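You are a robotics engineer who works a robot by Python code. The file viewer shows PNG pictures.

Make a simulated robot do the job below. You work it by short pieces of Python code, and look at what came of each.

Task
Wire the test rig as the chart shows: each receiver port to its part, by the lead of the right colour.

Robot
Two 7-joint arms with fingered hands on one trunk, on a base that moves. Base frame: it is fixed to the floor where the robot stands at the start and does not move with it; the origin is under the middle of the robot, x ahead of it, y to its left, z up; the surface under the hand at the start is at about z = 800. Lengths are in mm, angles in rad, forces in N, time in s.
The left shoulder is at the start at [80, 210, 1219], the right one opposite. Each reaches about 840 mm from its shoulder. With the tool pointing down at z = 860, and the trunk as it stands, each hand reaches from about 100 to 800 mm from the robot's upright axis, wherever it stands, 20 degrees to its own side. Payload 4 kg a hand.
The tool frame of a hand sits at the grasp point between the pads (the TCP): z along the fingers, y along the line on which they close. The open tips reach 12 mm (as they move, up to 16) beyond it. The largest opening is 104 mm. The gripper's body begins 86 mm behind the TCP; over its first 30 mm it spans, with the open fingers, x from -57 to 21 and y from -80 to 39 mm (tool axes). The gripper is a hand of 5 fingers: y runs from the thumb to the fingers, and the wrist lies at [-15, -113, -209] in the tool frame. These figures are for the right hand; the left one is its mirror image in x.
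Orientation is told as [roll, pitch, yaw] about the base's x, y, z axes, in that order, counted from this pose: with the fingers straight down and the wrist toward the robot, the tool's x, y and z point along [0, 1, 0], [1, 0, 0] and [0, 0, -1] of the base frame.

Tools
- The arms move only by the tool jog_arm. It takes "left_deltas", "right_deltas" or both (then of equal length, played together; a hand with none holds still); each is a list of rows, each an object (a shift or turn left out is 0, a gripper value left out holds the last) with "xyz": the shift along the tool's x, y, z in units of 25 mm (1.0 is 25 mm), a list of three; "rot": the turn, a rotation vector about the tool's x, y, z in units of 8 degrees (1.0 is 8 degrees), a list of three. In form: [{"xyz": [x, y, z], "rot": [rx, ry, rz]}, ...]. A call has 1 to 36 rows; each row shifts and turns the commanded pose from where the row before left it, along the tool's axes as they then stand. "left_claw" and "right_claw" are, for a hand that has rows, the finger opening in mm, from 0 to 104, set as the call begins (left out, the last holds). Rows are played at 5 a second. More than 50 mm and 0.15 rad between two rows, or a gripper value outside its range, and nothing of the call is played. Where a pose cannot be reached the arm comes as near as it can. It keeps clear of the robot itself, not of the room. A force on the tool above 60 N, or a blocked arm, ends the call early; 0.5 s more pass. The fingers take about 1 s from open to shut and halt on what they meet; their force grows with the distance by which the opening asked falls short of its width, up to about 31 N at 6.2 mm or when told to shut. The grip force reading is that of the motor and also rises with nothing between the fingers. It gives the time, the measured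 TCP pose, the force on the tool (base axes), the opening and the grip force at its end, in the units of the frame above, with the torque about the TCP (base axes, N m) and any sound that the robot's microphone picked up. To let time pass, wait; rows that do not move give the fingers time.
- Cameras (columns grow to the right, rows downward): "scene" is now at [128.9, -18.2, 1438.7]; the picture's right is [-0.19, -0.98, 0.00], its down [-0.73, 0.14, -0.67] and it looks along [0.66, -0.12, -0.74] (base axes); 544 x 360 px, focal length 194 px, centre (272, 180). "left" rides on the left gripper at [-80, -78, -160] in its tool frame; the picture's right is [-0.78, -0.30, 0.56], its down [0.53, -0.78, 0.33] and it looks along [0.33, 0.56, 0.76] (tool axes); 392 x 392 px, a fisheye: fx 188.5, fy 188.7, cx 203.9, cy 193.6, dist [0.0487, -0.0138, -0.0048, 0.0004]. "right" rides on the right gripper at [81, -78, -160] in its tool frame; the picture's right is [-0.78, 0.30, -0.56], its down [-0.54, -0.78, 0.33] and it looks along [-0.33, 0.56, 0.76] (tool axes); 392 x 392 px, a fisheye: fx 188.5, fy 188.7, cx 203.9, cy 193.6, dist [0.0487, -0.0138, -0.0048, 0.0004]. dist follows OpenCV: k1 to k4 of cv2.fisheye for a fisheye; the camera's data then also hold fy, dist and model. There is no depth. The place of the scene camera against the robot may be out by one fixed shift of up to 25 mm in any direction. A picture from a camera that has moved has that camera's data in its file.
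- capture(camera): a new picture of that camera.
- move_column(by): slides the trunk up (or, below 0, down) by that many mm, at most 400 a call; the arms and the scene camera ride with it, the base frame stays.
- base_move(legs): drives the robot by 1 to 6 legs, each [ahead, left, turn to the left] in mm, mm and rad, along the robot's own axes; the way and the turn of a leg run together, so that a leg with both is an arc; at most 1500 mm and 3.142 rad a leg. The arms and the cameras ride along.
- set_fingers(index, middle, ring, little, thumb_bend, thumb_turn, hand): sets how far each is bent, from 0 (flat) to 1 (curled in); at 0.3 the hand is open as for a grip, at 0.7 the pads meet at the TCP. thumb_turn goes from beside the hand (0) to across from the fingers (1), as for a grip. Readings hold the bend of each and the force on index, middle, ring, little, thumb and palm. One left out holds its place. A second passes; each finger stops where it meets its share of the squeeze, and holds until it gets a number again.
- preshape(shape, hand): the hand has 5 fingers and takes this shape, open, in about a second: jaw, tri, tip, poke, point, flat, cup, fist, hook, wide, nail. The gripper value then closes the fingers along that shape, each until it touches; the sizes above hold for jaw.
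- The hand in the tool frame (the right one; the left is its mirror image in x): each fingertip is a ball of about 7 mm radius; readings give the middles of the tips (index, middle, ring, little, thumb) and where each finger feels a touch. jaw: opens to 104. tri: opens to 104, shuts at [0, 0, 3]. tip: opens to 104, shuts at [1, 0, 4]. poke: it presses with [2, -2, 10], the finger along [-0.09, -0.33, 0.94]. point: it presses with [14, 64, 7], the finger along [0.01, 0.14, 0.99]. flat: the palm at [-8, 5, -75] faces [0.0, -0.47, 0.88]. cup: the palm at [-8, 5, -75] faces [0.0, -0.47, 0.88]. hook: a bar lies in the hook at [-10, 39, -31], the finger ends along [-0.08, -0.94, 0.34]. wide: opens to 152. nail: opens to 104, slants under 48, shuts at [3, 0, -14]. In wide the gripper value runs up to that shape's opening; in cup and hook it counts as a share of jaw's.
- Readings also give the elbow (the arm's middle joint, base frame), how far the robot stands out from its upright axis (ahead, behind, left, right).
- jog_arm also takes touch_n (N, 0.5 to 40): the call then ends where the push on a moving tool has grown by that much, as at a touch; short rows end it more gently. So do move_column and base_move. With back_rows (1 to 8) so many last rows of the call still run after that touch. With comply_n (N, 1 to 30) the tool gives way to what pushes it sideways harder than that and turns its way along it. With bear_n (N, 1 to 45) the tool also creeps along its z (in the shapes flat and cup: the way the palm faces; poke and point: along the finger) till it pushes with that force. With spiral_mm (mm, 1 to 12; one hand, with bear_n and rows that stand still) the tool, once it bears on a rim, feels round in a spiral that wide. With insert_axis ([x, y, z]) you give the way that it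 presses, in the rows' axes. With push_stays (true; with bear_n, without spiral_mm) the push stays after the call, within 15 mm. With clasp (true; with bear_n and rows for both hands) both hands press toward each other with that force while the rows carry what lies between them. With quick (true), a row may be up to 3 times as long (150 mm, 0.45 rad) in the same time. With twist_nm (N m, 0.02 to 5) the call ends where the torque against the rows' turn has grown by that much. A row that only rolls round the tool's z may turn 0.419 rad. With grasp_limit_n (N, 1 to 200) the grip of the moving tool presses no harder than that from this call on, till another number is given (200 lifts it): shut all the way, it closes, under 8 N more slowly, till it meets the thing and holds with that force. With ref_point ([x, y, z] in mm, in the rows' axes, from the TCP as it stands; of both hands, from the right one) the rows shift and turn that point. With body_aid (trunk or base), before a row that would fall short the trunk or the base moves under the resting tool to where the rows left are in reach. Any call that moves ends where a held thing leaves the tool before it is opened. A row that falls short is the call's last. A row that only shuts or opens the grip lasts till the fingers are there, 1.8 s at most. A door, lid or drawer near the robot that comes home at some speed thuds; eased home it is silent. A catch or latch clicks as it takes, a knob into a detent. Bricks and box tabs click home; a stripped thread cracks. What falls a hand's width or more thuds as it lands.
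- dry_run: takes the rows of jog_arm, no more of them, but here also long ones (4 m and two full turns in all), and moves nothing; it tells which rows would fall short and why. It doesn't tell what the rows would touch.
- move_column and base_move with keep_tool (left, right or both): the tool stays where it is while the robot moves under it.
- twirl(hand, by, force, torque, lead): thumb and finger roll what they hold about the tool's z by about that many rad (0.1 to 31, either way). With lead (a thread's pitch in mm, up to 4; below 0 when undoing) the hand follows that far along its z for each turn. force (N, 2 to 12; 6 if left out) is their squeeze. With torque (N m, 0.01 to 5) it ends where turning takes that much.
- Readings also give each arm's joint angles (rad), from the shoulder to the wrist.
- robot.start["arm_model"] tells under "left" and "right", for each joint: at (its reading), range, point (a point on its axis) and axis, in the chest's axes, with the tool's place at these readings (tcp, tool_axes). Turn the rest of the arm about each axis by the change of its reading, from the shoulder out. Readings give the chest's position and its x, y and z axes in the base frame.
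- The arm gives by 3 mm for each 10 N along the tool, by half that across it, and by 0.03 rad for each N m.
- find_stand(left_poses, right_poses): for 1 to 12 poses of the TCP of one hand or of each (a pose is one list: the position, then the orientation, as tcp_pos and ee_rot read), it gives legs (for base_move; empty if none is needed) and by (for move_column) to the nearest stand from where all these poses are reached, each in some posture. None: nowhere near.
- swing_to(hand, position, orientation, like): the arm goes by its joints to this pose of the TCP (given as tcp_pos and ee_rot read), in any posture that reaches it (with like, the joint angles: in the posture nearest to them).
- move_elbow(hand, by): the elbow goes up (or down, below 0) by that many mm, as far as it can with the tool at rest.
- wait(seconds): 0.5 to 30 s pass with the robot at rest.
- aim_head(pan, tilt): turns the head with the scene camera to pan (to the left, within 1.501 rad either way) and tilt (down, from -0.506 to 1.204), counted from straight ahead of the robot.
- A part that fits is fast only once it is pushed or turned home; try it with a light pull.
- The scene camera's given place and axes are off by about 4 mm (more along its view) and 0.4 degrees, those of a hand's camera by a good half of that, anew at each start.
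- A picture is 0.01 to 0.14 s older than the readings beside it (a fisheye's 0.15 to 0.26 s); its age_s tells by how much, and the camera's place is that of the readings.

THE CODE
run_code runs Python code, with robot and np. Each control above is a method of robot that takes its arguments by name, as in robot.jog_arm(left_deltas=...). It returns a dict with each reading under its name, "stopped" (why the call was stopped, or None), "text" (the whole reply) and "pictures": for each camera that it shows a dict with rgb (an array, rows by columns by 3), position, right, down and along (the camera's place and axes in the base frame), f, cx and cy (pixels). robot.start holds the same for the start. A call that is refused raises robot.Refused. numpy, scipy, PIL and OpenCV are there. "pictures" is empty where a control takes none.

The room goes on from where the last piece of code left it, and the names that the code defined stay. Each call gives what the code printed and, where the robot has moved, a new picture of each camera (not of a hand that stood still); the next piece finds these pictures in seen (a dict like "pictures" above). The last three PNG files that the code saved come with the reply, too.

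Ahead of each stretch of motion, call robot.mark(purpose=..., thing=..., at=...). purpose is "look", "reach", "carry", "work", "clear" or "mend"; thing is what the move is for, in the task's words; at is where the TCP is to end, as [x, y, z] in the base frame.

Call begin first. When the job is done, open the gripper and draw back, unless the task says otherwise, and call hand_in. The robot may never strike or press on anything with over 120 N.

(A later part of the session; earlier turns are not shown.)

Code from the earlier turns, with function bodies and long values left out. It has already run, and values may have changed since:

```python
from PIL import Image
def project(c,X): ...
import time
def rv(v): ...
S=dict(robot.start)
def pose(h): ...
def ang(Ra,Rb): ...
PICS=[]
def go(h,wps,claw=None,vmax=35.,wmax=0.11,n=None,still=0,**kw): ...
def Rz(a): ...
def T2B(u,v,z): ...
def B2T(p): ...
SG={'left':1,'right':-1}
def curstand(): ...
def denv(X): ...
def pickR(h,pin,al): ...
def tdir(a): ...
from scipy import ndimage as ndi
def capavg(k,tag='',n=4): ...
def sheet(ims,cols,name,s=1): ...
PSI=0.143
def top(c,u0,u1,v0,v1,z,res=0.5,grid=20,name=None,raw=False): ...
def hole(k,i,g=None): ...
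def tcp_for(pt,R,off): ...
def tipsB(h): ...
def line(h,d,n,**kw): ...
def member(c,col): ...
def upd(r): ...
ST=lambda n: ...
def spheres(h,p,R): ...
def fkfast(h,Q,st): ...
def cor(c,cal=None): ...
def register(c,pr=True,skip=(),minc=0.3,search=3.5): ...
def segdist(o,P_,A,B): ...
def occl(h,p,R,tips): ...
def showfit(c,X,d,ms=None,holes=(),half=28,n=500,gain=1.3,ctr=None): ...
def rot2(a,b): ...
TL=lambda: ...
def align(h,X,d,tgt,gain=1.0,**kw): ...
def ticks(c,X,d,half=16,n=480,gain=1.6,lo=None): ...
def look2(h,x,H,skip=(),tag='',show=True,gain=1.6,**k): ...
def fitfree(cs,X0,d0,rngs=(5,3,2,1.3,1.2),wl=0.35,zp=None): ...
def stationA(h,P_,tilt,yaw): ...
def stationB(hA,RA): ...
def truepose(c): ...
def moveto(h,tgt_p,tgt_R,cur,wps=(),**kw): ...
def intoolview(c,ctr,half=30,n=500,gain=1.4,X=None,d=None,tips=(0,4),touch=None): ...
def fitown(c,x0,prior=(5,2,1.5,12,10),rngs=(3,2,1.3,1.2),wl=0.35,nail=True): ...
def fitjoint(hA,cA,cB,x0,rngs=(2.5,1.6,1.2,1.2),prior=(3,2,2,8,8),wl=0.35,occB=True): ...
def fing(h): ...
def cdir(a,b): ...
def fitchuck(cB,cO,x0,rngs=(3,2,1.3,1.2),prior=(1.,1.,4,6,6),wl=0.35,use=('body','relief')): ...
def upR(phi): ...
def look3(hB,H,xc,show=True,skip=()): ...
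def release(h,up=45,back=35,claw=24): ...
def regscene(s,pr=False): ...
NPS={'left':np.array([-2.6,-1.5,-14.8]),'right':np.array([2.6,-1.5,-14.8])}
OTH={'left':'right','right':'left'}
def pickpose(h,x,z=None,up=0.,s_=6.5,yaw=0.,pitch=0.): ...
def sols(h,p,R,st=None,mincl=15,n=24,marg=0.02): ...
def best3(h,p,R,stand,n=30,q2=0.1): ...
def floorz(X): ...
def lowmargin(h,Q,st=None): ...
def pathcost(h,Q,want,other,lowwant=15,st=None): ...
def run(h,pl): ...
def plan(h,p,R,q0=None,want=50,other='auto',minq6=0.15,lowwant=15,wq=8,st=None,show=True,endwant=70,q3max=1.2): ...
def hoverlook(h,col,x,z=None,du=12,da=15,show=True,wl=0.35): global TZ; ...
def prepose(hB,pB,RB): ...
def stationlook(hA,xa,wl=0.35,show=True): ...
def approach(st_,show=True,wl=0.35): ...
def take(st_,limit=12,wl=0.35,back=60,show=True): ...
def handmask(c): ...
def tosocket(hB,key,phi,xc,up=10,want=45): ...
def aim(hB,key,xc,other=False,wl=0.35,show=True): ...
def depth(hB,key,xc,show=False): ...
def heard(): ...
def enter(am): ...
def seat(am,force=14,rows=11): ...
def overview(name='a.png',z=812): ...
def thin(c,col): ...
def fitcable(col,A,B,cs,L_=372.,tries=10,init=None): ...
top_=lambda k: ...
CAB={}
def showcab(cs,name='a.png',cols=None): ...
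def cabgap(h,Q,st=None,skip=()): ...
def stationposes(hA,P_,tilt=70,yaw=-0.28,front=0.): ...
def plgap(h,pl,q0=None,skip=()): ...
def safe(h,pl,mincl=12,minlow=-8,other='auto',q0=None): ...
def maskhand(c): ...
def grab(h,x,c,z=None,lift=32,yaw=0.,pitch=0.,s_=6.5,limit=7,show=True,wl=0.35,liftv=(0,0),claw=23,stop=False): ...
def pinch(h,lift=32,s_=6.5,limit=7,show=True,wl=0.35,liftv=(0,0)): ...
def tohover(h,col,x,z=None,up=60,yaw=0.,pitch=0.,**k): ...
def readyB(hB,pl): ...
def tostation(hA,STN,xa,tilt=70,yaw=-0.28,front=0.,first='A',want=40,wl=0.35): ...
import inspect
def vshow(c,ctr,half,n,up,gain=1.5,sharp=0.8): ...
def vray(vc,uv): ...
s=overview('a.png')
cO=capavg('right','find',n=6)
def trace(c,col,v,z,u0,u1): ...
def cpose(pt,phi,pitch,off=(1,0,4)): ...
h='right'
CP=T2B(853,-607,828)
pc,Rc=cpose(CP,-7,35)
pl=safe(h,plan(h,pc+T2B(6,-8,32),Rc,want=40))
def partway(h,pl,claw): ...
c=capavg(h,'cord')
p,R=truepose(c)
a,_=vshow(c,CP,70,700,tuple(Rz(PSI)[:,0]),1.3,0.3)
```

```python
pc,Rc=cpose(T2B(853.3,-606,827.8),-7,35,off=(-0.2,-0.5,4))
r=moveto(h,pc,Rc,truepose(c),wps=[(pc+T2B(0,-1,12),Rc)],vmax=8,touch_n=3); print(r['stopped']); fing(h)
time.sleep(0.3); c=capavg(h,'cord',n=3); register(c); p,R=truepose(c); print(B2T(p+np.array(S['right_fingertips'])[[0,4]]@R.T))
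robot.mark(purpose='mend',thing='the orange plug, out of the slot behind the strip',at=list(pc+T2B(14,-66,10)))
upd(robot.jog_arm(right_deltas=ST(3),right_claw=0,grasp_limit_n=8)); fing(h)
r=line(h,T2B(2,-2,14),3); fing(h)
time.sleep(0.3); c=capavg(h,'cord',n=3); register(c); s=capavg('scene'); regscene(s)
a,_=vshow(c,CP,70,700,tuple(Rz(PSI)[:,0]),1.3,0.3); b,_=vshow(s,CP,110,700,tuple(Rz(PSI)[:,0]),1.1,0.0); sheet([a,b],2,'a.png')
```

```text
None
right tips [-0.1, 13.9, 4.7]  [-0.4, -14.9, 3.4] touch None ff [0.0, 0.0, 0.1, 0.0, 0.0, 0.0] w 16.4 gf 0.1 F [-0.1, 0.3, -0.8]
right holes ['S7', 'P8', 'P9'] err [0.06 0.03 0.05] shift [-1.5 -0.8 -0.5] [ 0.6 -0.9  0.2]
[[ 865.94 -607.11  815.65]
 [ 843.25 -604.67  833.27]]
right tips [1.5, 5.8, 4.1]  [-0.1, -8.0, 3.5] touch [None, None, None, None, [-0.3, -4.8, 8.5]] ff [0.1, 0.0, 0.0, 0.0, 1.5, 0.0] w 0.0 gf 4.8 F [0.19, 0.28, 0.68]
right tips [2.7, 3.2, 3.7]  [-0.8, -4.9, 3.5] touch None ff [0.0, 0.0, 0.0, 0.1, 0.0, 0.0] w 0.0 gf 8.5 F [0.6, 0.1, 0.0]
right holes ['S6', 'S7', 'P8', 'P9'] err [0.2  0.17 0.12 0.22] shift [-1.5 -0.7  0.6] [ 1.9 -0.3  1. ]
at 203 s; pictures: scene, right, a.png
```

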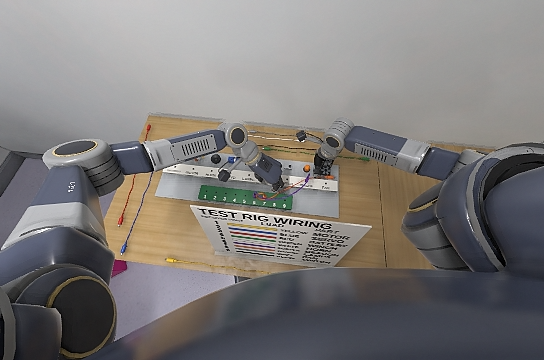

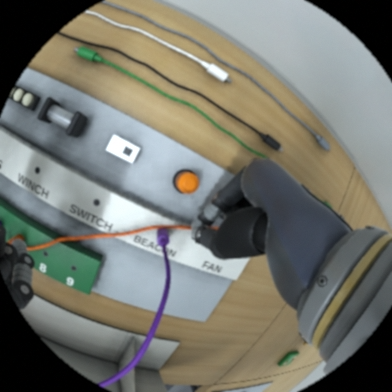

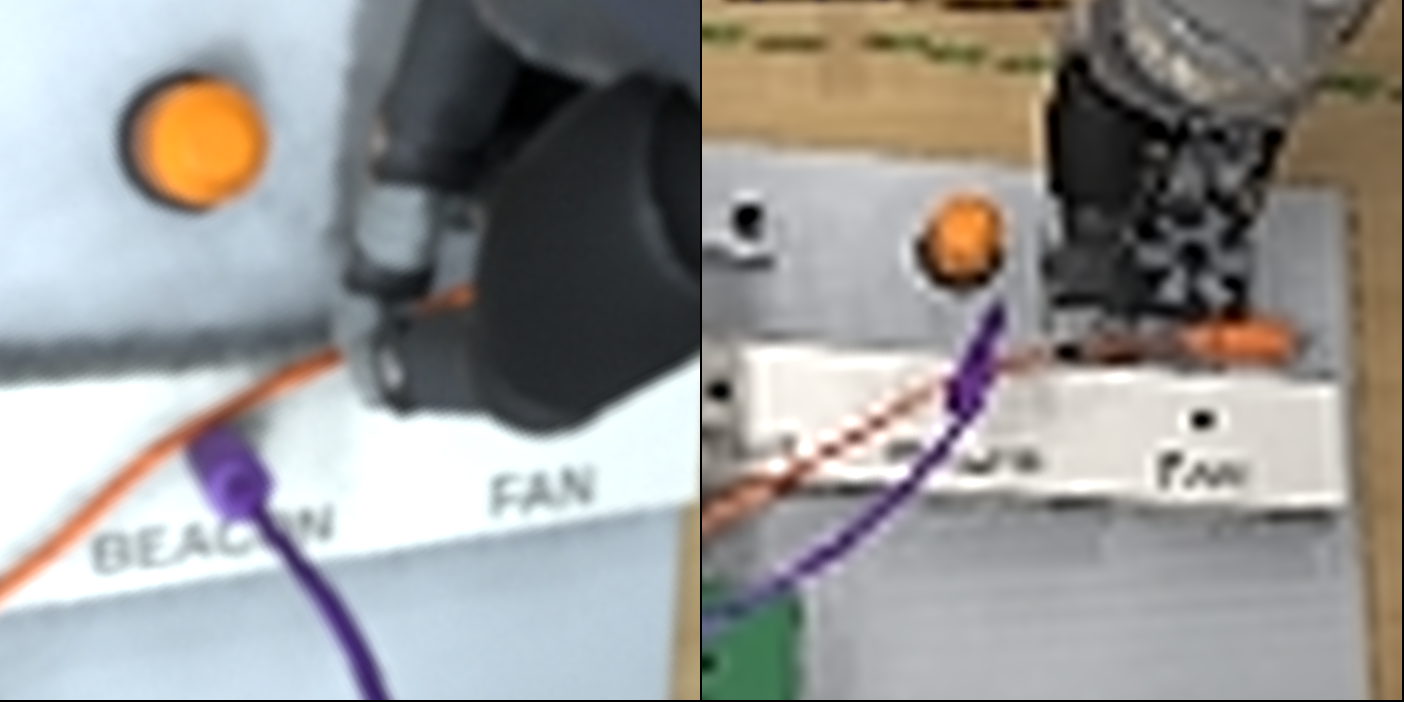

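```python
cs=[p_ for p_ in PICS if p_.get('tag')=='cord'][-3:] if 'tag' in PICS[-1] else PICS[-4:]
print([ (p_['cam'],p_.get('tag')) for p_ in PICS[-6:]])
ims=[top(c_,820,890,-690,-550,826,0.2,10) for c_ in cs if c_['cam']=='right']
Image.fromarray(np.vstack(ims)).save('a.png')
for c_ in cs+[s]:
    if c_['cam'] in('right','scene'): print(c_['cam'],B2T(cor(c_)['position']).round(),[float(round(trace(c_,'orange',v,826,825,874),1)) for v in (-570,-590,-595,-600,-605,-635,-640)])
```

```text
[('right', 'find'), ('left', 'loop'), ('right', 'cord'), ('right', 'cord'), ('right', 'cord'), ('scene', '')]
right [ 897. -539. 1039.] [834.9, 844.3, 846.2, 848.2, 850.2, 845.9, 865.0]
right [ 895. -531. 1001.] [835.5, 845.3, 847.0, 848.9, 851.4, 868.3, 861.4]
right [ 897. -533. 1016.] [836.4, 845.9, 847.9, 849.5, 850.8, 862.1, 863.1]
scene [ 549. -483. 1538.] [837.3, 843.2, 847.3, 848.9, 850.0, 856.3, 857.1]
at 203 s; pictures: a.png
```

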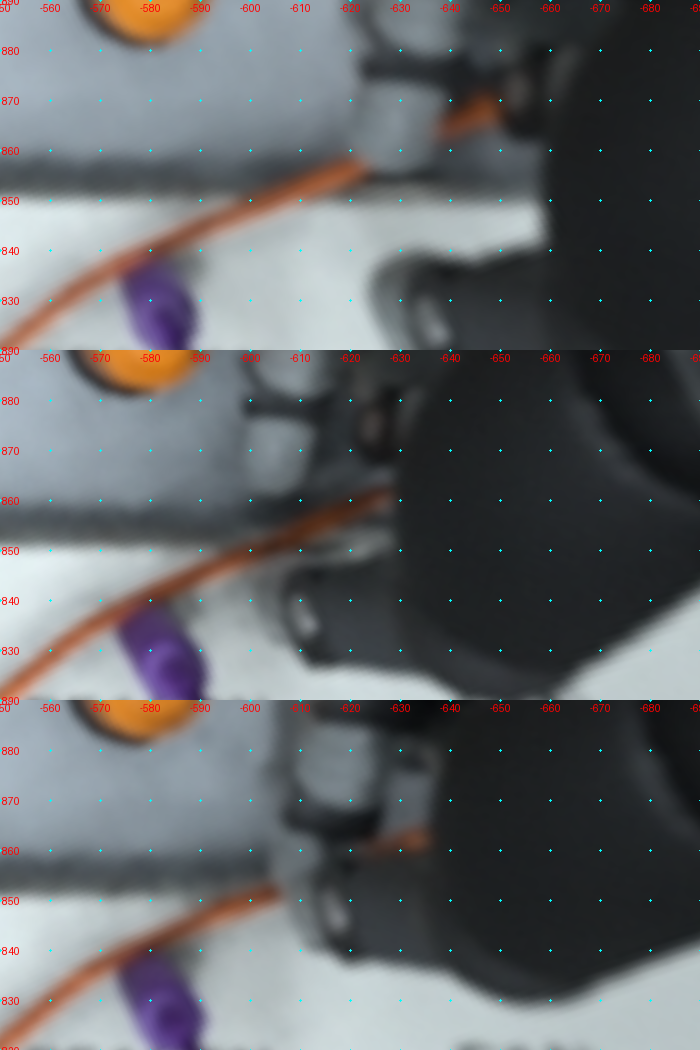

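```python
p,R=pose(h); cp=p+R@[0.7,-1.1,3.8]; R2=rv(R[:,0]*np.radians(8))@R; tgt=cp+T2B(-4.2,1.5,-15.5)
robot.mark(purpose='mend',thing='the orange lead, just behind its plug in the slot',at=list(tcp_for(tgt,R2,np.array([0.7,-1.1,3.8]))))
r=go(h,[(tcp_for(tgt+T2B(3,0,12),R2,np.array([0.7,-1.1,3.8])),R2),(tcp_for(tgt,R2,np.array([0.7,-1.1,3.8])),R2)],n=6,claw=17,touch_n=3); print(r['stopped']); fing(h)
time.sleep(0.3); c=capavg(h,'cord',n=3); register(c); p,R=truepose(c); print(B2T(p+np.array(S['right_fingertips'])[[0,4]]@R.T))
upd(robot.jog_arm(right_deltas=ST(6),right_claw=0,grasp_limit_n=10)); fing(h)
time.sleep(0.3); c2=capavg(h,'cord',n=3); register(c2); p,R=truepose(c2); print(B2T(p+np.array(S['right_fingertips'])[[0,4]]@R.T))
Image.fromarray(np.vstack([top(c_,820,890,-690,-550,826,0.2,10) for c_ in(c,c2)])).save('a.png')
```

```text
None
right tips [0.9, 15.7, 4.0]  [-0.4, -16.1, 3.0] touch [[2.7, 16.1, 12.7], None, None, None, None] ff [0.2, 0.0, 0.0, 0.0, 0.0, 0.0] w 14.9 gf 0.0 F [-0.4, 1.4, -0.5]
right holes ['S6', 'S7', 'P8', 'P9'] err [0.24 0.12 0.1  0.12] shift [-1.2 -1.  -1.1] [ 1.6 -1.7  0.7]
[[ 864.57 -607.2   813.58]
 [ 841.97 -605.93  835.97]]
right tips [1.1, 4.9, 4.9]  [0.1, -9.2, 3.8] touch [None, None, None, None, [0.1, -4.5, 8.4]] ff [0.3, 0.0, 0.1, 0.1, 0.6, 0.1] w 0.1 gf 5.4 F [0.63, 0.33, 2.23]
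right holes ['S6', 'S7', 'P8', 'P9'] err [0.21 0.21 0.15 0.16] shift [-2.  -0.9 -0.4] [ 1.6 -1.6  1.6]
[[ 856.4  -605.65  819.84]
 [ 846.77 -605.56  830.25]]
at 207 s; pictures: scene, right, a.png
```

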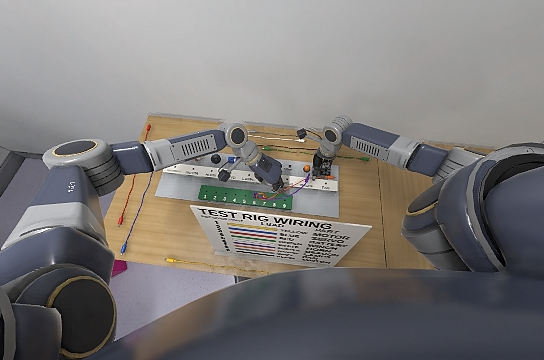

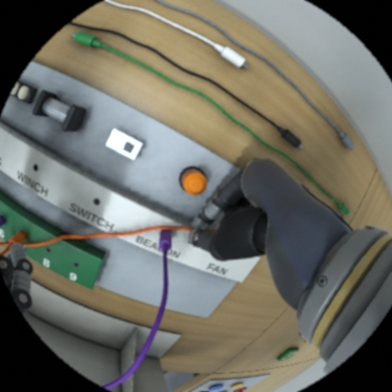

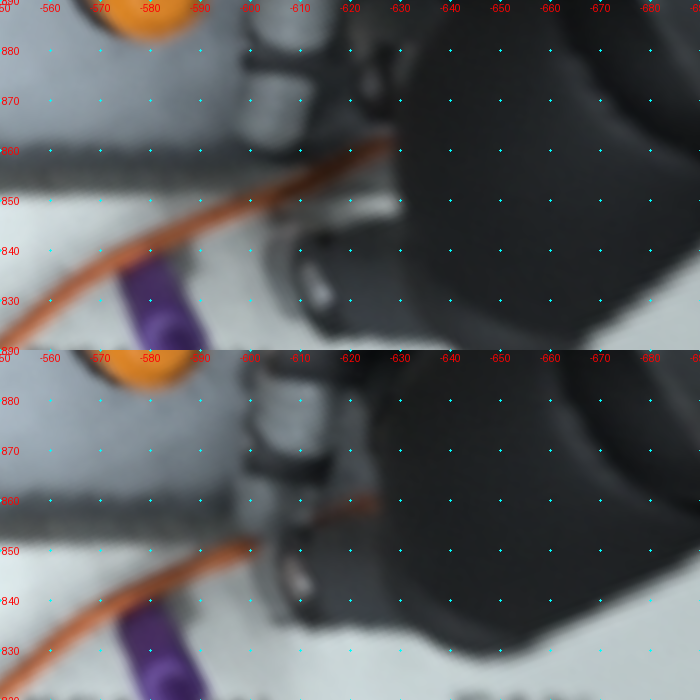

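```python
upd(robot.wait(seconds=1.0)); fing(h); print(S['text'][:1500])
```

```text
right tips [1.1, 4.9, 4.9]  [0.1, -9.2, 3.8] touch [None, None, None, None, [-0.3, -4.1, 9.2]] ff [0.4, 0.0, 0.0, 0.1, 0.5, 0.1] w 0.1 gf 4.9 F [0.73, 0.15, 2.48]
clock: 207.6
left_tcp_pos: [836.4, -323.7, 886.9]
left_ee_rot: [-0.001, 0.001, -1.776]
left_ft_force: [-0.6, 0.5, -0.1]
left_mean force: [0.19, -0.06, -0.02]
left_torque: [0.0, -0.01, -0.03]
left_grip_width: 24.6
left_finger_force: 0.0
left_shape: tri
left_bend: [0.61, 0.6, 0.95, 0.96, 0.6, 1.0]
left_finger forces: [0.1, 0.0, 0.1, 0.0, 0.0, 0.1]
left_fingertips: [[-7.9, 18.9, 4.2], [9.4, 19.1, 3.7], [24.6, -6.9, -56.3], [37.6, -8.1, -61.5], [0.1, -20.1, 3.7]]
left_joint angles: [0.278, 1.075, -1.869, 1.292, 1.836, -0.967, -1.424]
left_elbow: [668.0, -24.4, 1203.4]
right_tcp_pos: [935.3, -481.2, 828.5]
right_ee_rot: [0.005, 0.749, 0.028]
right_ft_force: [1.4, 0.3, 3.1]
right_mean force: [0.73, 0.15, 2.48]
right_torque: [0.03, 0.03, -0.02]
right_grip_width: 0.1
right_finger_force: 4.9
right_shape: tip
right_bend: [0.69, 0.97, 0.99, 1.0, 0.7, 1.0]
right_finger forces: [0.4, 0.0, 0.0, 0.1, 0.5, 0.1]
right_fingertips: [[1.1, 4.9, 4.9], [-9.4, -2.8, -52.4], [-25.3, -5.4, -61.3], [-35.6, -6.7, -65.8], [0.1, -9.2, 3.8]]
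right_touch: [-, -, -, -, [-0.3, -4.1, 9.2]]
right_joint angles: [1.101, 0.92, -1.957, 1.414, 1.023, -1.22, 1.0]
right_elbow: [867.6, -751.6, 1167.1]
trunk travel left (down, up): [-717.0, 123.0]
robot x, y, heading: [511.5, -440.7, 0.478]
stands out: [484.0, 270.0, 369.0, 510.0]
chest position: [517.6, -441.5, 1340.7]
chest axes: [[0.887, 0.4618, -0.0024], [-0.4618, 0.887, 0.0007], [0.0025, 0.0005, 1.0]]
head pan, tilt: [-0.218, 1.201]
at 208 s; pictures: scene
```

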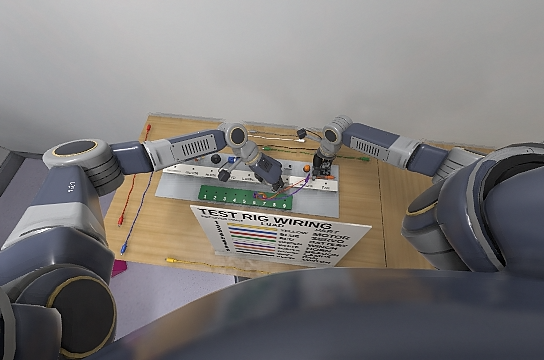

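```python
upd(robot.set_fingers(index=0.70,thumb_bend=0.70,hand='right')); fing(h); print(S['right_bend'])
robot.mark(purpose='mend',thing='the orange plug, out of the slot behind the strip',at=list(pose(h)[0]+T2B(16,-66,12)))
r=line(h,T2B(4,-3,14),4); fing(h)
time.sleep(0.3); c=capavg(h,'cord',n=3); register(c); s=capavg('scene'); regscene(s)
a,_=vshow(c,CP,70,700,tuple(Rz(PSI)[:,0]),1.3,0.3); b,_=vshow(s,CP,110,700,tuple(Rz(PSI)[:,0]),1.1,0.0); sheet([a,b],2,'a.png')
for c_ in (c,s): print(c_['cam'],[float(round(trace(c_,'orange',v,826,825,874),1)) for v in (-570,-590,-595,-600,-605,-635,-640)])
```

```text
right tips [4.9, 11.7, 6.0]  [-0.4, -7.9, 2.8] touch [None, None, None, None, [0.2, -2.8, 8.3]] ff [0.1, 0.0, 0.0, 0.0, 2.2, 0.1] w 5.5 gf 1.3 F [-0.06, 0.13, 1.63]
[0.61, 0.97, 0.99, 1.0, 0.7, 1.0]
right tips [8.5, 15.7, 7.5]  [-0.4, -7.9, 2.8] touch None ff [0.0, 0.0, 0.0, 0.0, 0.1, 0.0] w 10.8 gf 0.0 F [-0.2, 0.4, 0.0]
right holes ['S6', 'S7', 'P8', 'P9'] err [0.21 0.06 0.06 0.15] shift [-1.8 -0.8  1. ] [ 2.3  0.  -0.3]
right [839.3, 849.1, 851.2, 852.7, 854.1, 865.2, 867.2]
scene [839.2, 827.7, 849.8, 851.2, 851.9, 856.4, 857.0]
at 210 s; pictures: scene, right, a.png
```

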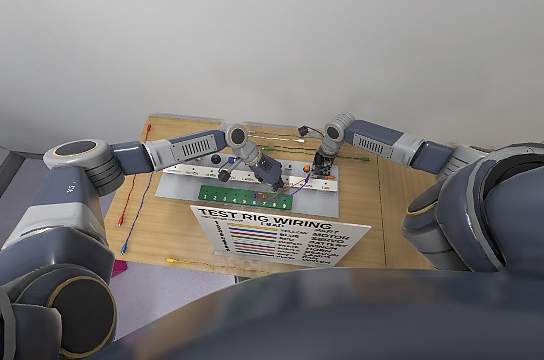

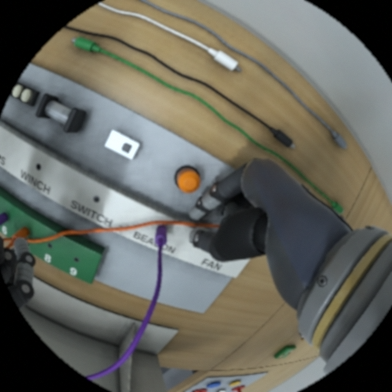

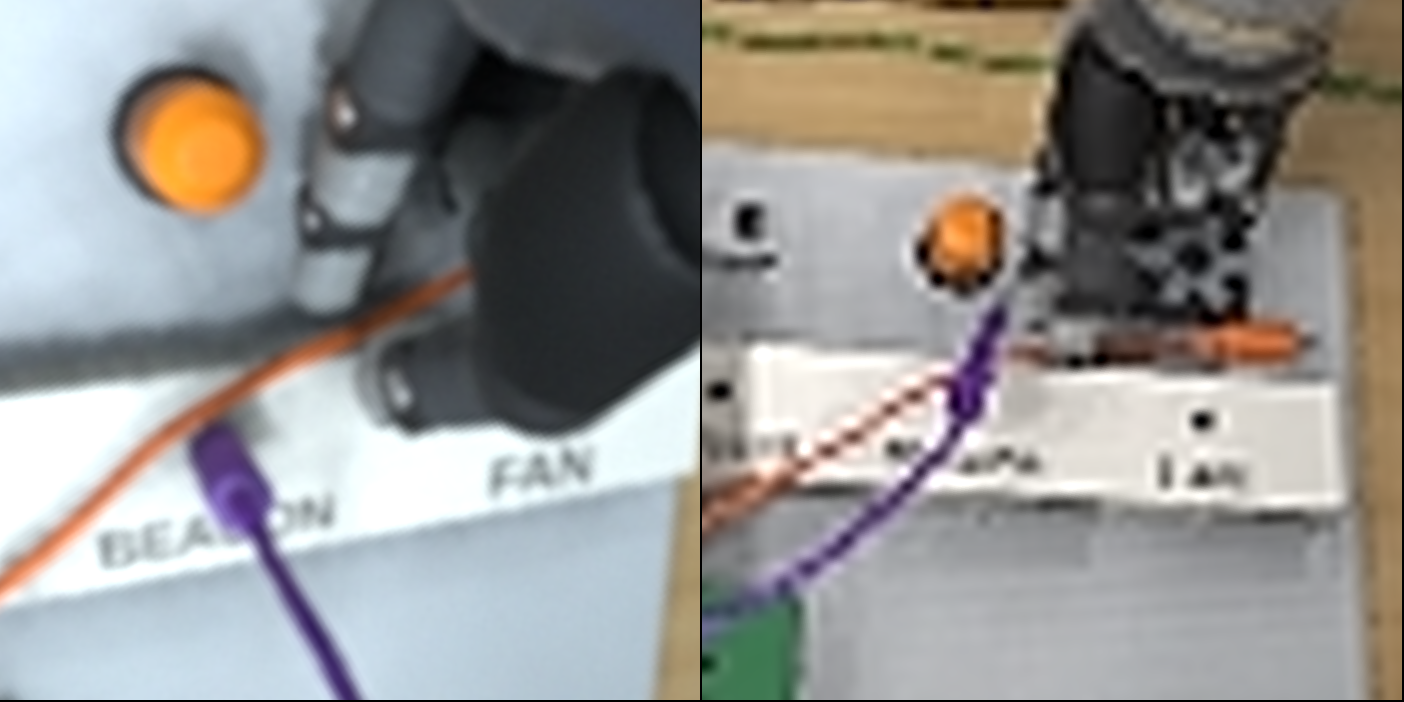

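```python
p,R=pose(h); robot.mark(purpose='mend',thing='the orange lead, just behind its plug in the slot',at=list(p+T2B(-12,-3,-14)))
r=go(h,[(p+T2B(2,-3,-7),R),(p+T2B(0,-3,-14.5),R)],n=4,claw=17,touch_n=3); print(r['stopped']); fing(h)
r=line(h,T2B(-12,0,0),4,touch_n=2); print(r['stopped']); fing(h)
time.sleep(0.3); c=capavg(h,'cord',n=3); register(c); p,R=truepose(c); print(B2T(p+np.array(S['right_fingertips'])[[0,4]]@R.T))
top(c,820,900,-690,-550,822,0.15,10,'a.png');
```

```text
None
right tips [2.1, 15.2, 3.2]  [-0.8, -15.9, 3.0] touch [[2.9, 16.3, 12.4], None, None, None, None] ff [1.2, 0.1, 0.0, 0.1, 0.1, 0.0] w 15.5 gf 0.0 F [0.3, 0.0, 1.1]
None
right tips [-0.5, 14.9, 3.6]  [-0.8, -15.9, 3.0] touch [[1.9, 15.3, 11.4], None, None, None, None] ff [3.0, 0.0, 0.0, 0.0, 0.0, 0.0] w 15.4 gf 0.1 F [1.5, 0.6, 2.2]
right holes ['S6', 'S7', 'P8', 'P9'] err [0.12 0.14 0.06 0.17] shift [-0.5 -0.3  0.4] [ 1.3 -0.1  0.6]
[[ 857.38 -613.24  813.06]
 [ 835.26 -611.01  834.39]]
at 212 s; pictures: scene, right, a.png
```

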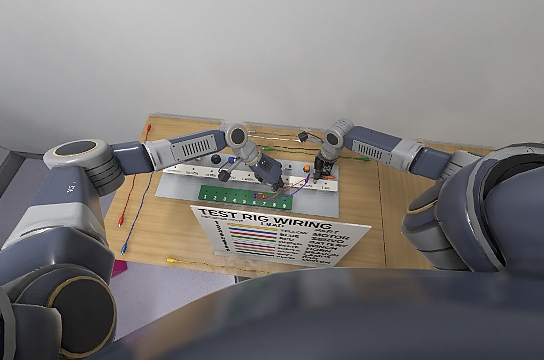

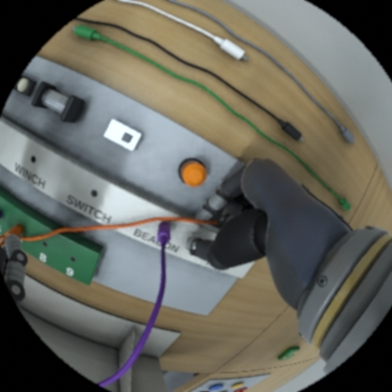

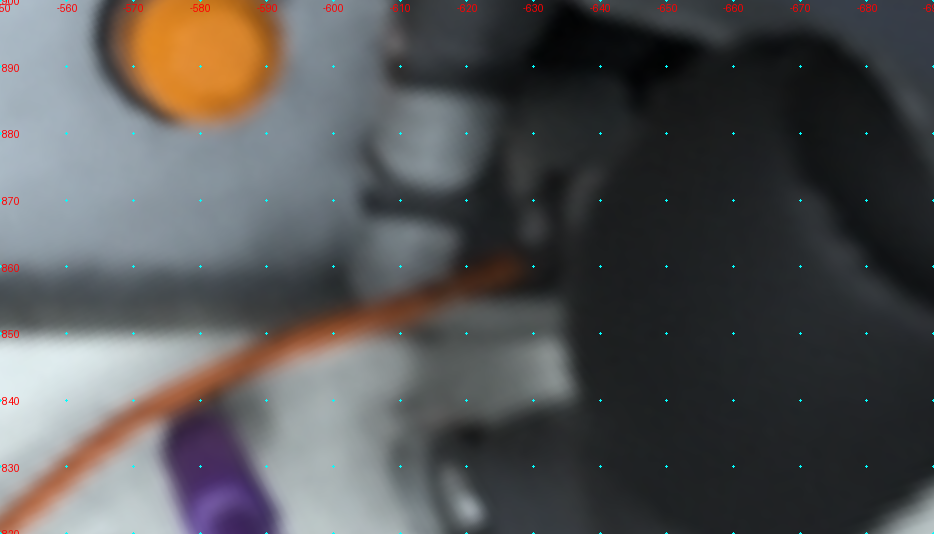

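```python
r=line(h,T2B(0.5,0,15),4); fing(h)
time.sleep(0.25); c=capavg(h,'cord',n=2); register(c,pr=False)
r=line(h,T2B(2,0,3),1,tail=ST(4),claw=0,grasp_limit_n=5); fing(h)
time.sleep(0.3); c2=capavg(h,'cord',n=3); register(c2); p,R=truepose(c2); print(B2T(p+np.array(S['right_fingertips'])[[0,4]]@R.T)); s=capavg('scene'); regscene(s)
sheet([vshow(c_,T2B(858,-612,832),45,600,tuple(Rz(PSI)[:,0]),1.6,0.3)[0] for c_ in(c,c2)]+[vshow(s,CP,110,600,tuple(Rz(PSI)[:,0]),1.1,0.0)[0]],3,'a.png')
for c_ in (c,c2,s): print(c_['cam'],[float(round(trace(c_,'orange',v,826,825,874),1)) for v in (-570,-590,-595,-600,-605,-635,-640)])
```

```text
right tips [-0.5, 14.9, 3.6]  [-0.8, -15.9, 3.0] touch None ff [0.1, 0.0, 0.0, 0.0, 0.1, 0.0] w 16.8 gf 0.0 F [0.2, -0.6, 0.4]
right tips [1.7, 1.6, 4.4]  [0.9, -7.1, 3.9] touch None ff [0.0, 0.0, 0.0, 0.1, 0.0, 0.0] w 0.0 gf 4.9 F [0.12, -0.25, 0.25]
right holes ['S6', 'S7', 'P8', 'P9'] err [0.19 0.25 0.08 0.1 ] shift [-1.1 -1.1 -0.4] [ 2.3 -0.5 -1.7]
[[ 848.29 -610.74  838.67]
 [ 842.21 -610.86  844.96]]
right [832.5, 841.3, 843.0, 844.4, 846.0, 858.7, 857.4]
right [835.9, 840.6, 841.1, 841.4, 841.8, 853.4, 862.4]
scene [842.2, 848.0, 851.8, 852.8, 853.9, 857.3, 857.4]
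at 215 s; pictures: scene, right, a.png
```

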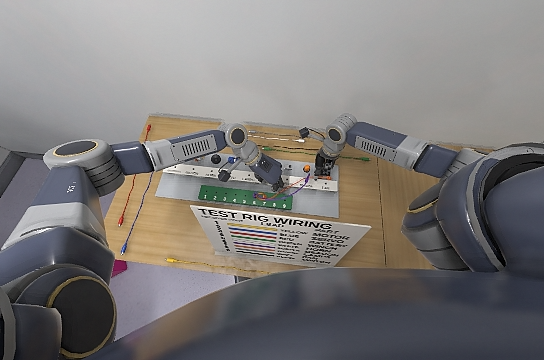

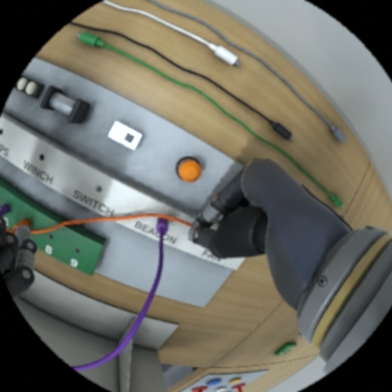

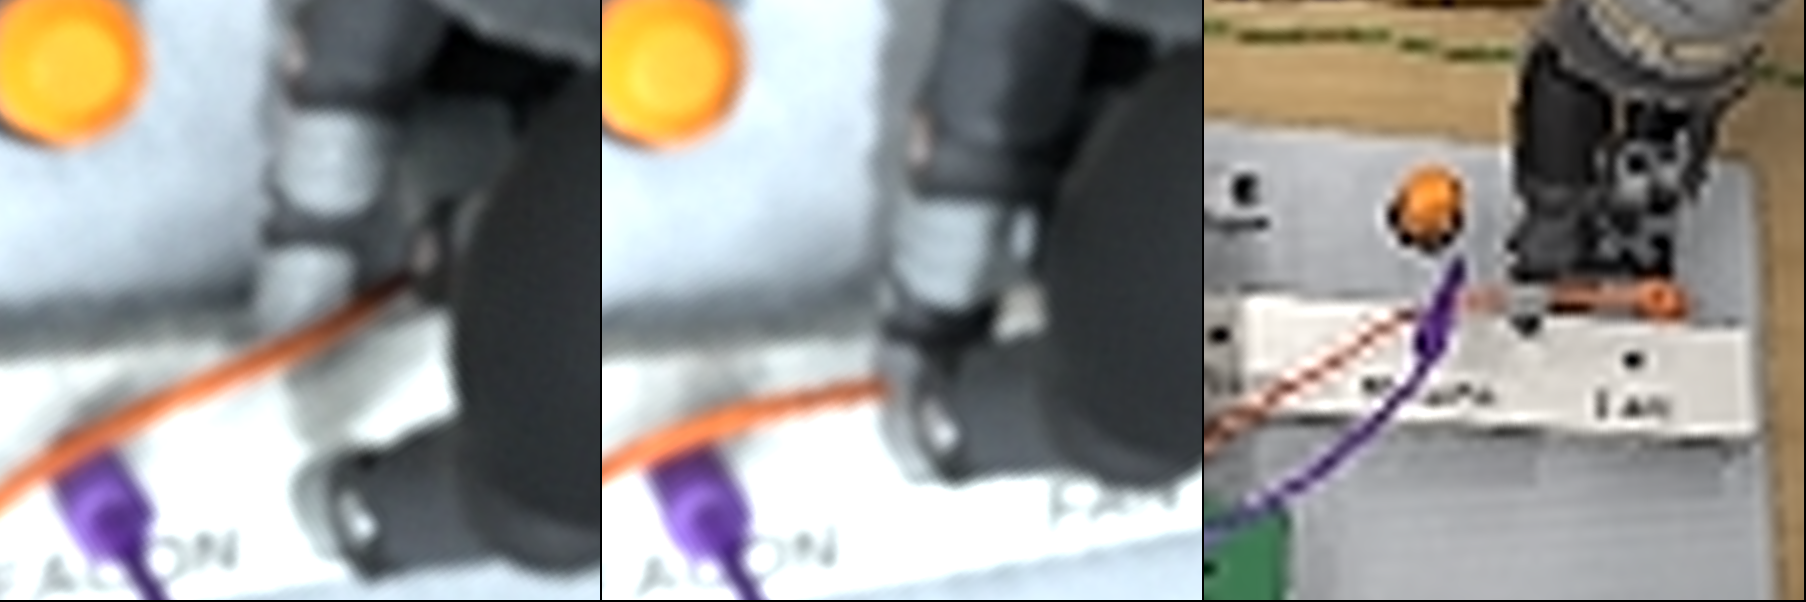

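```python
off=(1.3,-2.7,4.1); w1=cpose(T2B(858,-650,852),-3,36,off); w2=cpose(T2B(880,-698,848),5,20,off)
robot.mark(purpose='mend',thing='the orange plug, out of the slot behind the strip',at=list(w2[0]))
r=moveto(h,*w2,truepose(c2),wps=[w1],vmax=8,touch_n=3); print(r['stopped']); fing(h)
time.sleep(0.3); c=capavg(h,'cord',n=3); register(c); s=capavg('scene'); regscene(s); cB=capavg('left','loop',n=3); register(cB,pr=False)
top(s,700,1000,-820,-360,815,0.4,20,'a.png')
sheet([vshow(c,T2B(875,-700,825),70,600,tuple(Rz(PSI)[:,0]),1.4,0.3)[0],vshow(cB,hole('P',7)+[0,0,35],70,600,tuple(Rz(PSI)[:,0]),1.3,0.4)[0]],2,'b.png')
```

```text
None
right tips [1.7, 4.5, 3.3]  [1.1, -5.0, 4.1] touch None ff [0.0, 0.0, 0.0, 0.0, 0.0, 0.0] w 0.0 gf 4.8 F [-0.1, 0.0, -0.2]
right holes ['S7', 'S9'] err [0.08 0.05] shift [-0.8 -0.4 -1. ] [ 0.7 -1.3 -0.4]
at 220 s; pictures: scene, right, a.png, b.png
```

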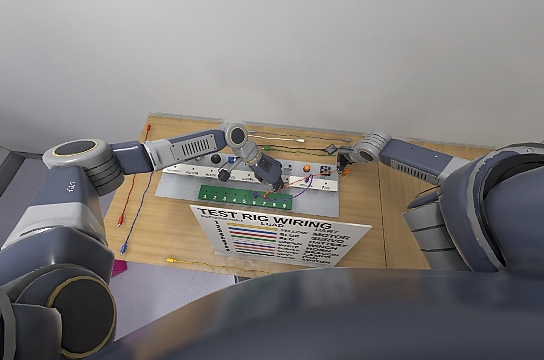

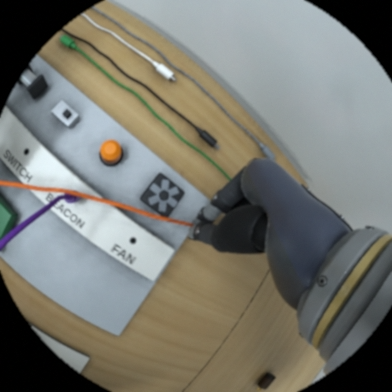

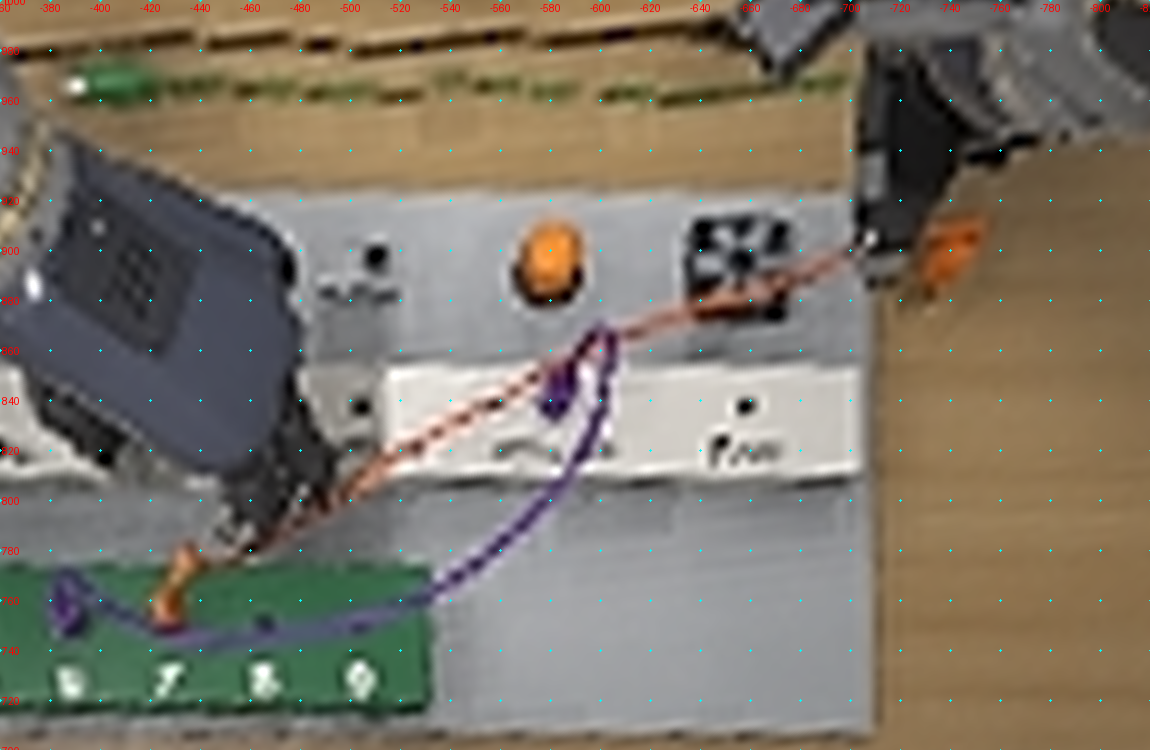

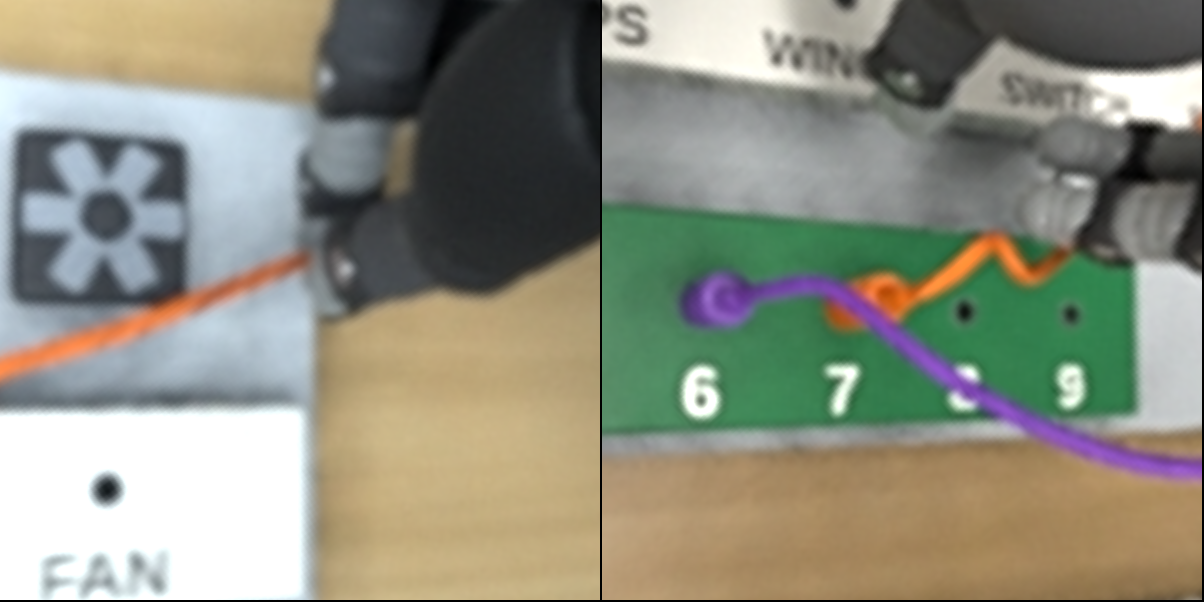

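```python
w1=cpose(T2B(888,-720,851),10,12,off); w2=cpose(T2B(889,-720,832),14,6,off); w3=cpose(T2B(886,-712,815),16,2,off)
robot.mark(purpose='mend',thing='the orange plug, laid on the open table',at=list(w3[0]))
r=moveto(h,*w3,truepose(c),wps=[w1,w2],vmax=8,touch_n=3); print(r['stopped']); fing(h)
upd(robot.jog_arm(right_deltas=ST(2),right_claw=24))
p,R=pose(h); robot.mark(purpose='reach',thing='the second plug of the orange lead',at=list(p+T2B(5,-25,-5)))
go(h,[(p+T2B(0,0,20),R),(p+T2B(3,-14,50),R)],vmax=18)
time.sleep(0.4); c=capavg(h,'cord',n=3); register(c); s=capavg('scene'); regscene(s)
top(s,700,1000,-820,-360,808,0.4,20,'a.png'); top(c,820,960,-800,-640,807,0.25,10,'b.png');
```

```text
stopped in row 5 (right hand): the force on the tool changed by as much as was asked; the commanded pose now lies on the row's line, as far along as the tool got
right tips [2.6, 4.1, 4.5]  [1.1, -5.0, 4.1] touch None ff [0.0, 0.0, 0.0, 0.1, 0.1, 0.1] w 0.0 gf 5.0 F [-0.6, 1.7, 0.0]
right holes ['S7', 'S9'] err [0.07 0.13] shift [-4.5 -0.3  0. ] [-0.  -0.7  0.6]
at 224 s; pictures: scene, right, a.png, b.png
```

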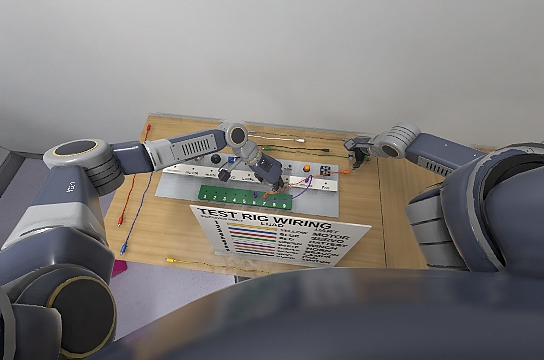

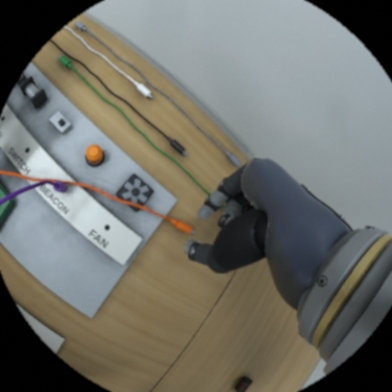

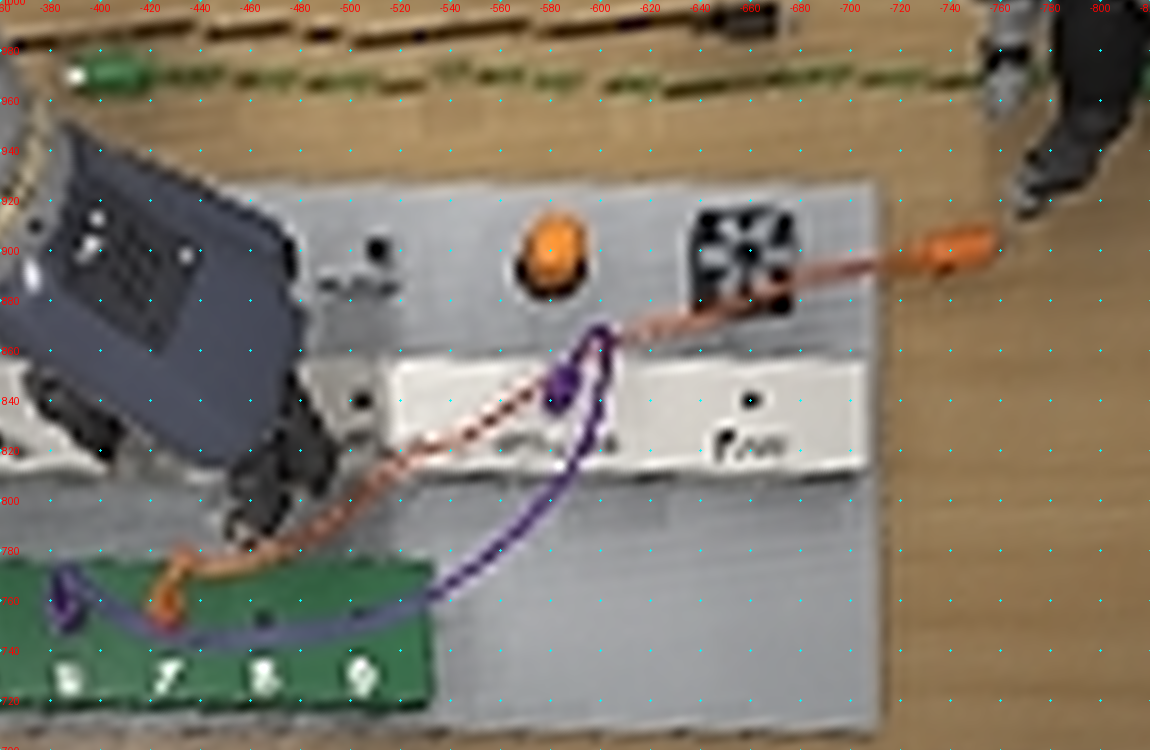

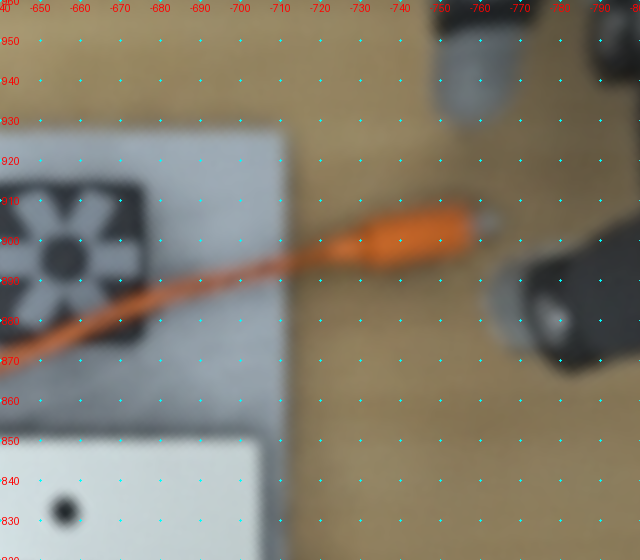

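```python
xk,ch=hoverlook(h,'orange',(901.5,-745,-81))
print(B2T(pose(h)[0])); p_,R_=pickpose(h,xk); print(B2T(p_)); sols(h,p_,R_); print(S['right_joint angles'])
```

```text
orange search [ 903.  -746.5  -81. ] 0.86 fit [ 903.71 -747.83  -79.66] 0.19
[ 894.25 -731.    904.3 ]
[ 906.82 -756.51  793.7 ]
    [ 1.6   1.1  -2.5   1.49 -0.2  -0.37  1.59] cl 104 E [ 659. -947. 1220.]
    [ 1.76  0.99 -2.39  1.49  0.07 -0.36  1.09] cl 104 E [ 613. -939. 1188.]
[1.623, 1.234, -2.164, 1.85, 0.733, -0.848, 0.817]
at 224 s; pictures: a.png
```

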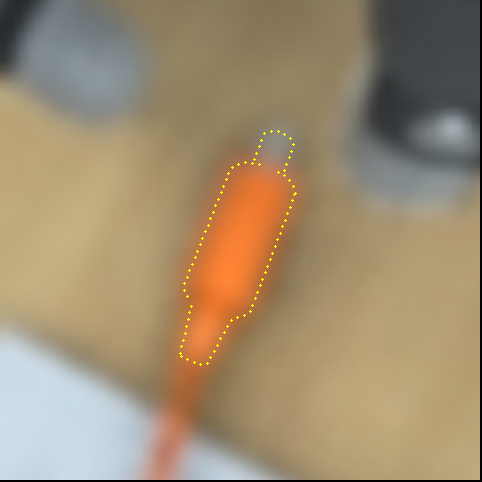

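```python
robot.mark(purpose='reach',thing='the second plug of the orange lead',at=list(p_))
upd(robot.preshape(shape='nail',hand=h))
xa=grab(h,xk,ch,liftv=(-3,12),lift=40); print(xa, S['right_joint angles'], B2T(S['right_elbow']))
```

```text
down [ 924.55 -749.77  807.1   888.3  -758.34  807.9 ] [1.6, 0.1, 0.0, 0.0, 0.6, 0.1] [0.01, -0.1, 0.99]
shut [6.2, 0.1, 0.0, 0.0, 4.4, 0.0] 9.4
right tips [4.2, 10.2, -14.0]  [3.0, -12.8, -14.9] touch [[3.3, 5.4, -14.0], None, None, None, [2.2, -7.0, -14.0]] ff [5.8, 0.0, 0.0, 0.1, 5.5, 0.0] w 7.7 gf 6.7 F [1.2, 0.0, 1.2]
own [ 11.21  -1.32 -12.1   -1.81   2.35] sd [0.7 0.7 1.3 5.2 2.6] rms 0.12
[ 11.21  -1.32 -12.1   -1.81   2.35] [1.827, 1.026, -2.354, 1.672, 0.178, -0.48, 0.963] [ 598.51 -946.56 1197.4 ]
at 231 s; pictures: scene, right, b.png
```

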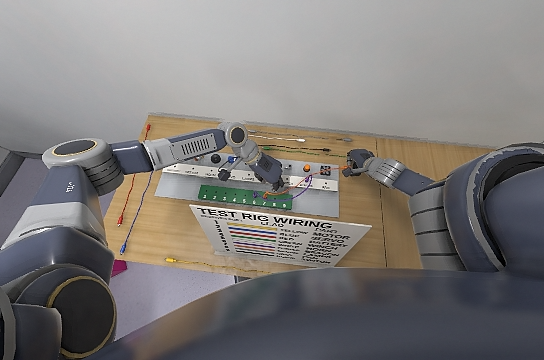

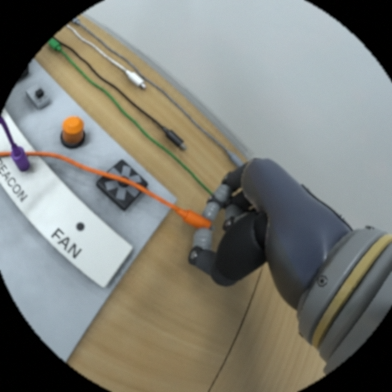

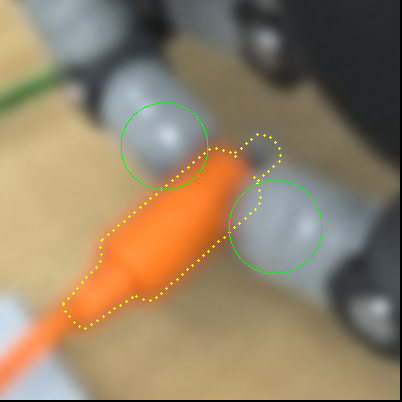

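```python
s=capavg('scene'); regscene(s); cL=capavg('left'); register(cL,pr=False); cR=capavg('right'); register(cR,pr=False)
CAB['purple']=fitcable('purple',top_(('P',6)),top_(('S',8)),[s,cL,cR],tries=5)
def handgap(h,p,R,skip=()):
    X,r0=spheres(h,p,R); L_=[v for k,v in CAB.items() if k not in skip]
    return (np.linalg.norm(X[:,None]-np.vstack(L_)[None],axis=2)-r0[:,None]).min()
def evalst(hA,P_,anchor,stand=None,**k):
    stand=stand or curstand(); hB=OTH[hA]; (pA,RA),(pB,RB)=stationposes(hA,T2B(*P_),**k); pre=prepose(hB,pB,RB)
    ex=pB+RB@[-SG[hB]*35,0,-45]
    print(P_,k,'clA %.0f clB %.0f %.0f'%(best3(hA,pA,RA,stand),best3(hB,pB,RB,stand),best3(hB,*pre,stand)),'gapA %.0f gapB %.0f %.0f'%(handgap(hA,pA,RA),handgap(hB,pB,RB),handgap(hB,*pre)),'need %.0f'%(70+np.linalg.norm(ex-anchor)+15),'wallB %.0f'%denv(spheres(hB,*pre)[0]).min())
for P_ in [(935,-600,965),(900,-540,950),(900,-500,940),(880,-480,940),(920,-520,940),(900,-450,930)]:
    for yaw in(-0.2,0.0):
        evalst('right',P_,top_(('P',7)),tilt=70,yaw=yaw)
```

```text
purple cost 35 [[748, -390, 859], [740, -400, 896], [720, -424, 921], [711, -461, 933], [715, -501, 941], [729, -537, 947], [757, -564, 949], [792, -579, 941], [817, -588, 914], [832, -582, 875]]
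(935, -600, 965) {'tilt': 70, 'yaw': -0.2} clA 105 clB 120 74 gapA 86 gapB 116 166 need 355 wallB 67
(935, -600, 965) {'tilt': 70, 'yaw': 0.0} clA 110 clB 84 -999 gapA 80 gapB 120 171 need 352 wallB 63
(900, -540, 950) {'tilt': 70, 'yaw': -0.2} clA 80 clB 127 109 gapA 43 gapB 97 149 need 293 wallB 101
(900, -540, 950) {'tilt': 70, 'yaw': 0.0} clA 74 clB 119 69 gapA 32 gapB 95 146 need 292 wallB 98
(900, -500, 940) {'tilt': 70, 'yaw': -0.2} clA 61 clB 147 109 gapA 37 gapB 112 163 need 270 wallB 91
(900, -500, 940) {'tilt': 70, 'yaw': 0.0} clA 61 clB 119 69 gapA 19 gapB 110 159 need 270 wallB 92
(880, -480, 940) {'tilt': 70, 'yaw': -0.2} clA 61 clB 147 129 gapA 19 gapB 113 162 need 253 wallB 90
(880, -480, 940) {'tilt': 70, 'yaw': 0.0} clA -998 clB 124 89 gapA 3 gapB 111 156 need 253 wallB 90
(920, -520, 940) {'tilt': 70, 'yaw': -0.2} clA 64 clB 130 89 gapA 51 gapB 117 169 need 290 wallB 82
(920, -520, 940) {'tilt': 70, 'yaw': 0.0} clA 61 clB 99 49 gapA 41 gapB 114 165 need 290 wallB 78
(900, -450, 930) {'tilt': 70, 'yaw': -0.2} clA 51 clB 153 109 gapA 17 gapB 145 192 need 253 wallB 81
(900, -450, 930) {'tilt': 70, 'yaw': 0.0} clA 51 clB 119 69 gapA -6 gapB 143 185 need 255 wallB 82
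at 231 s; pictures: none, as the robot has not moved
```

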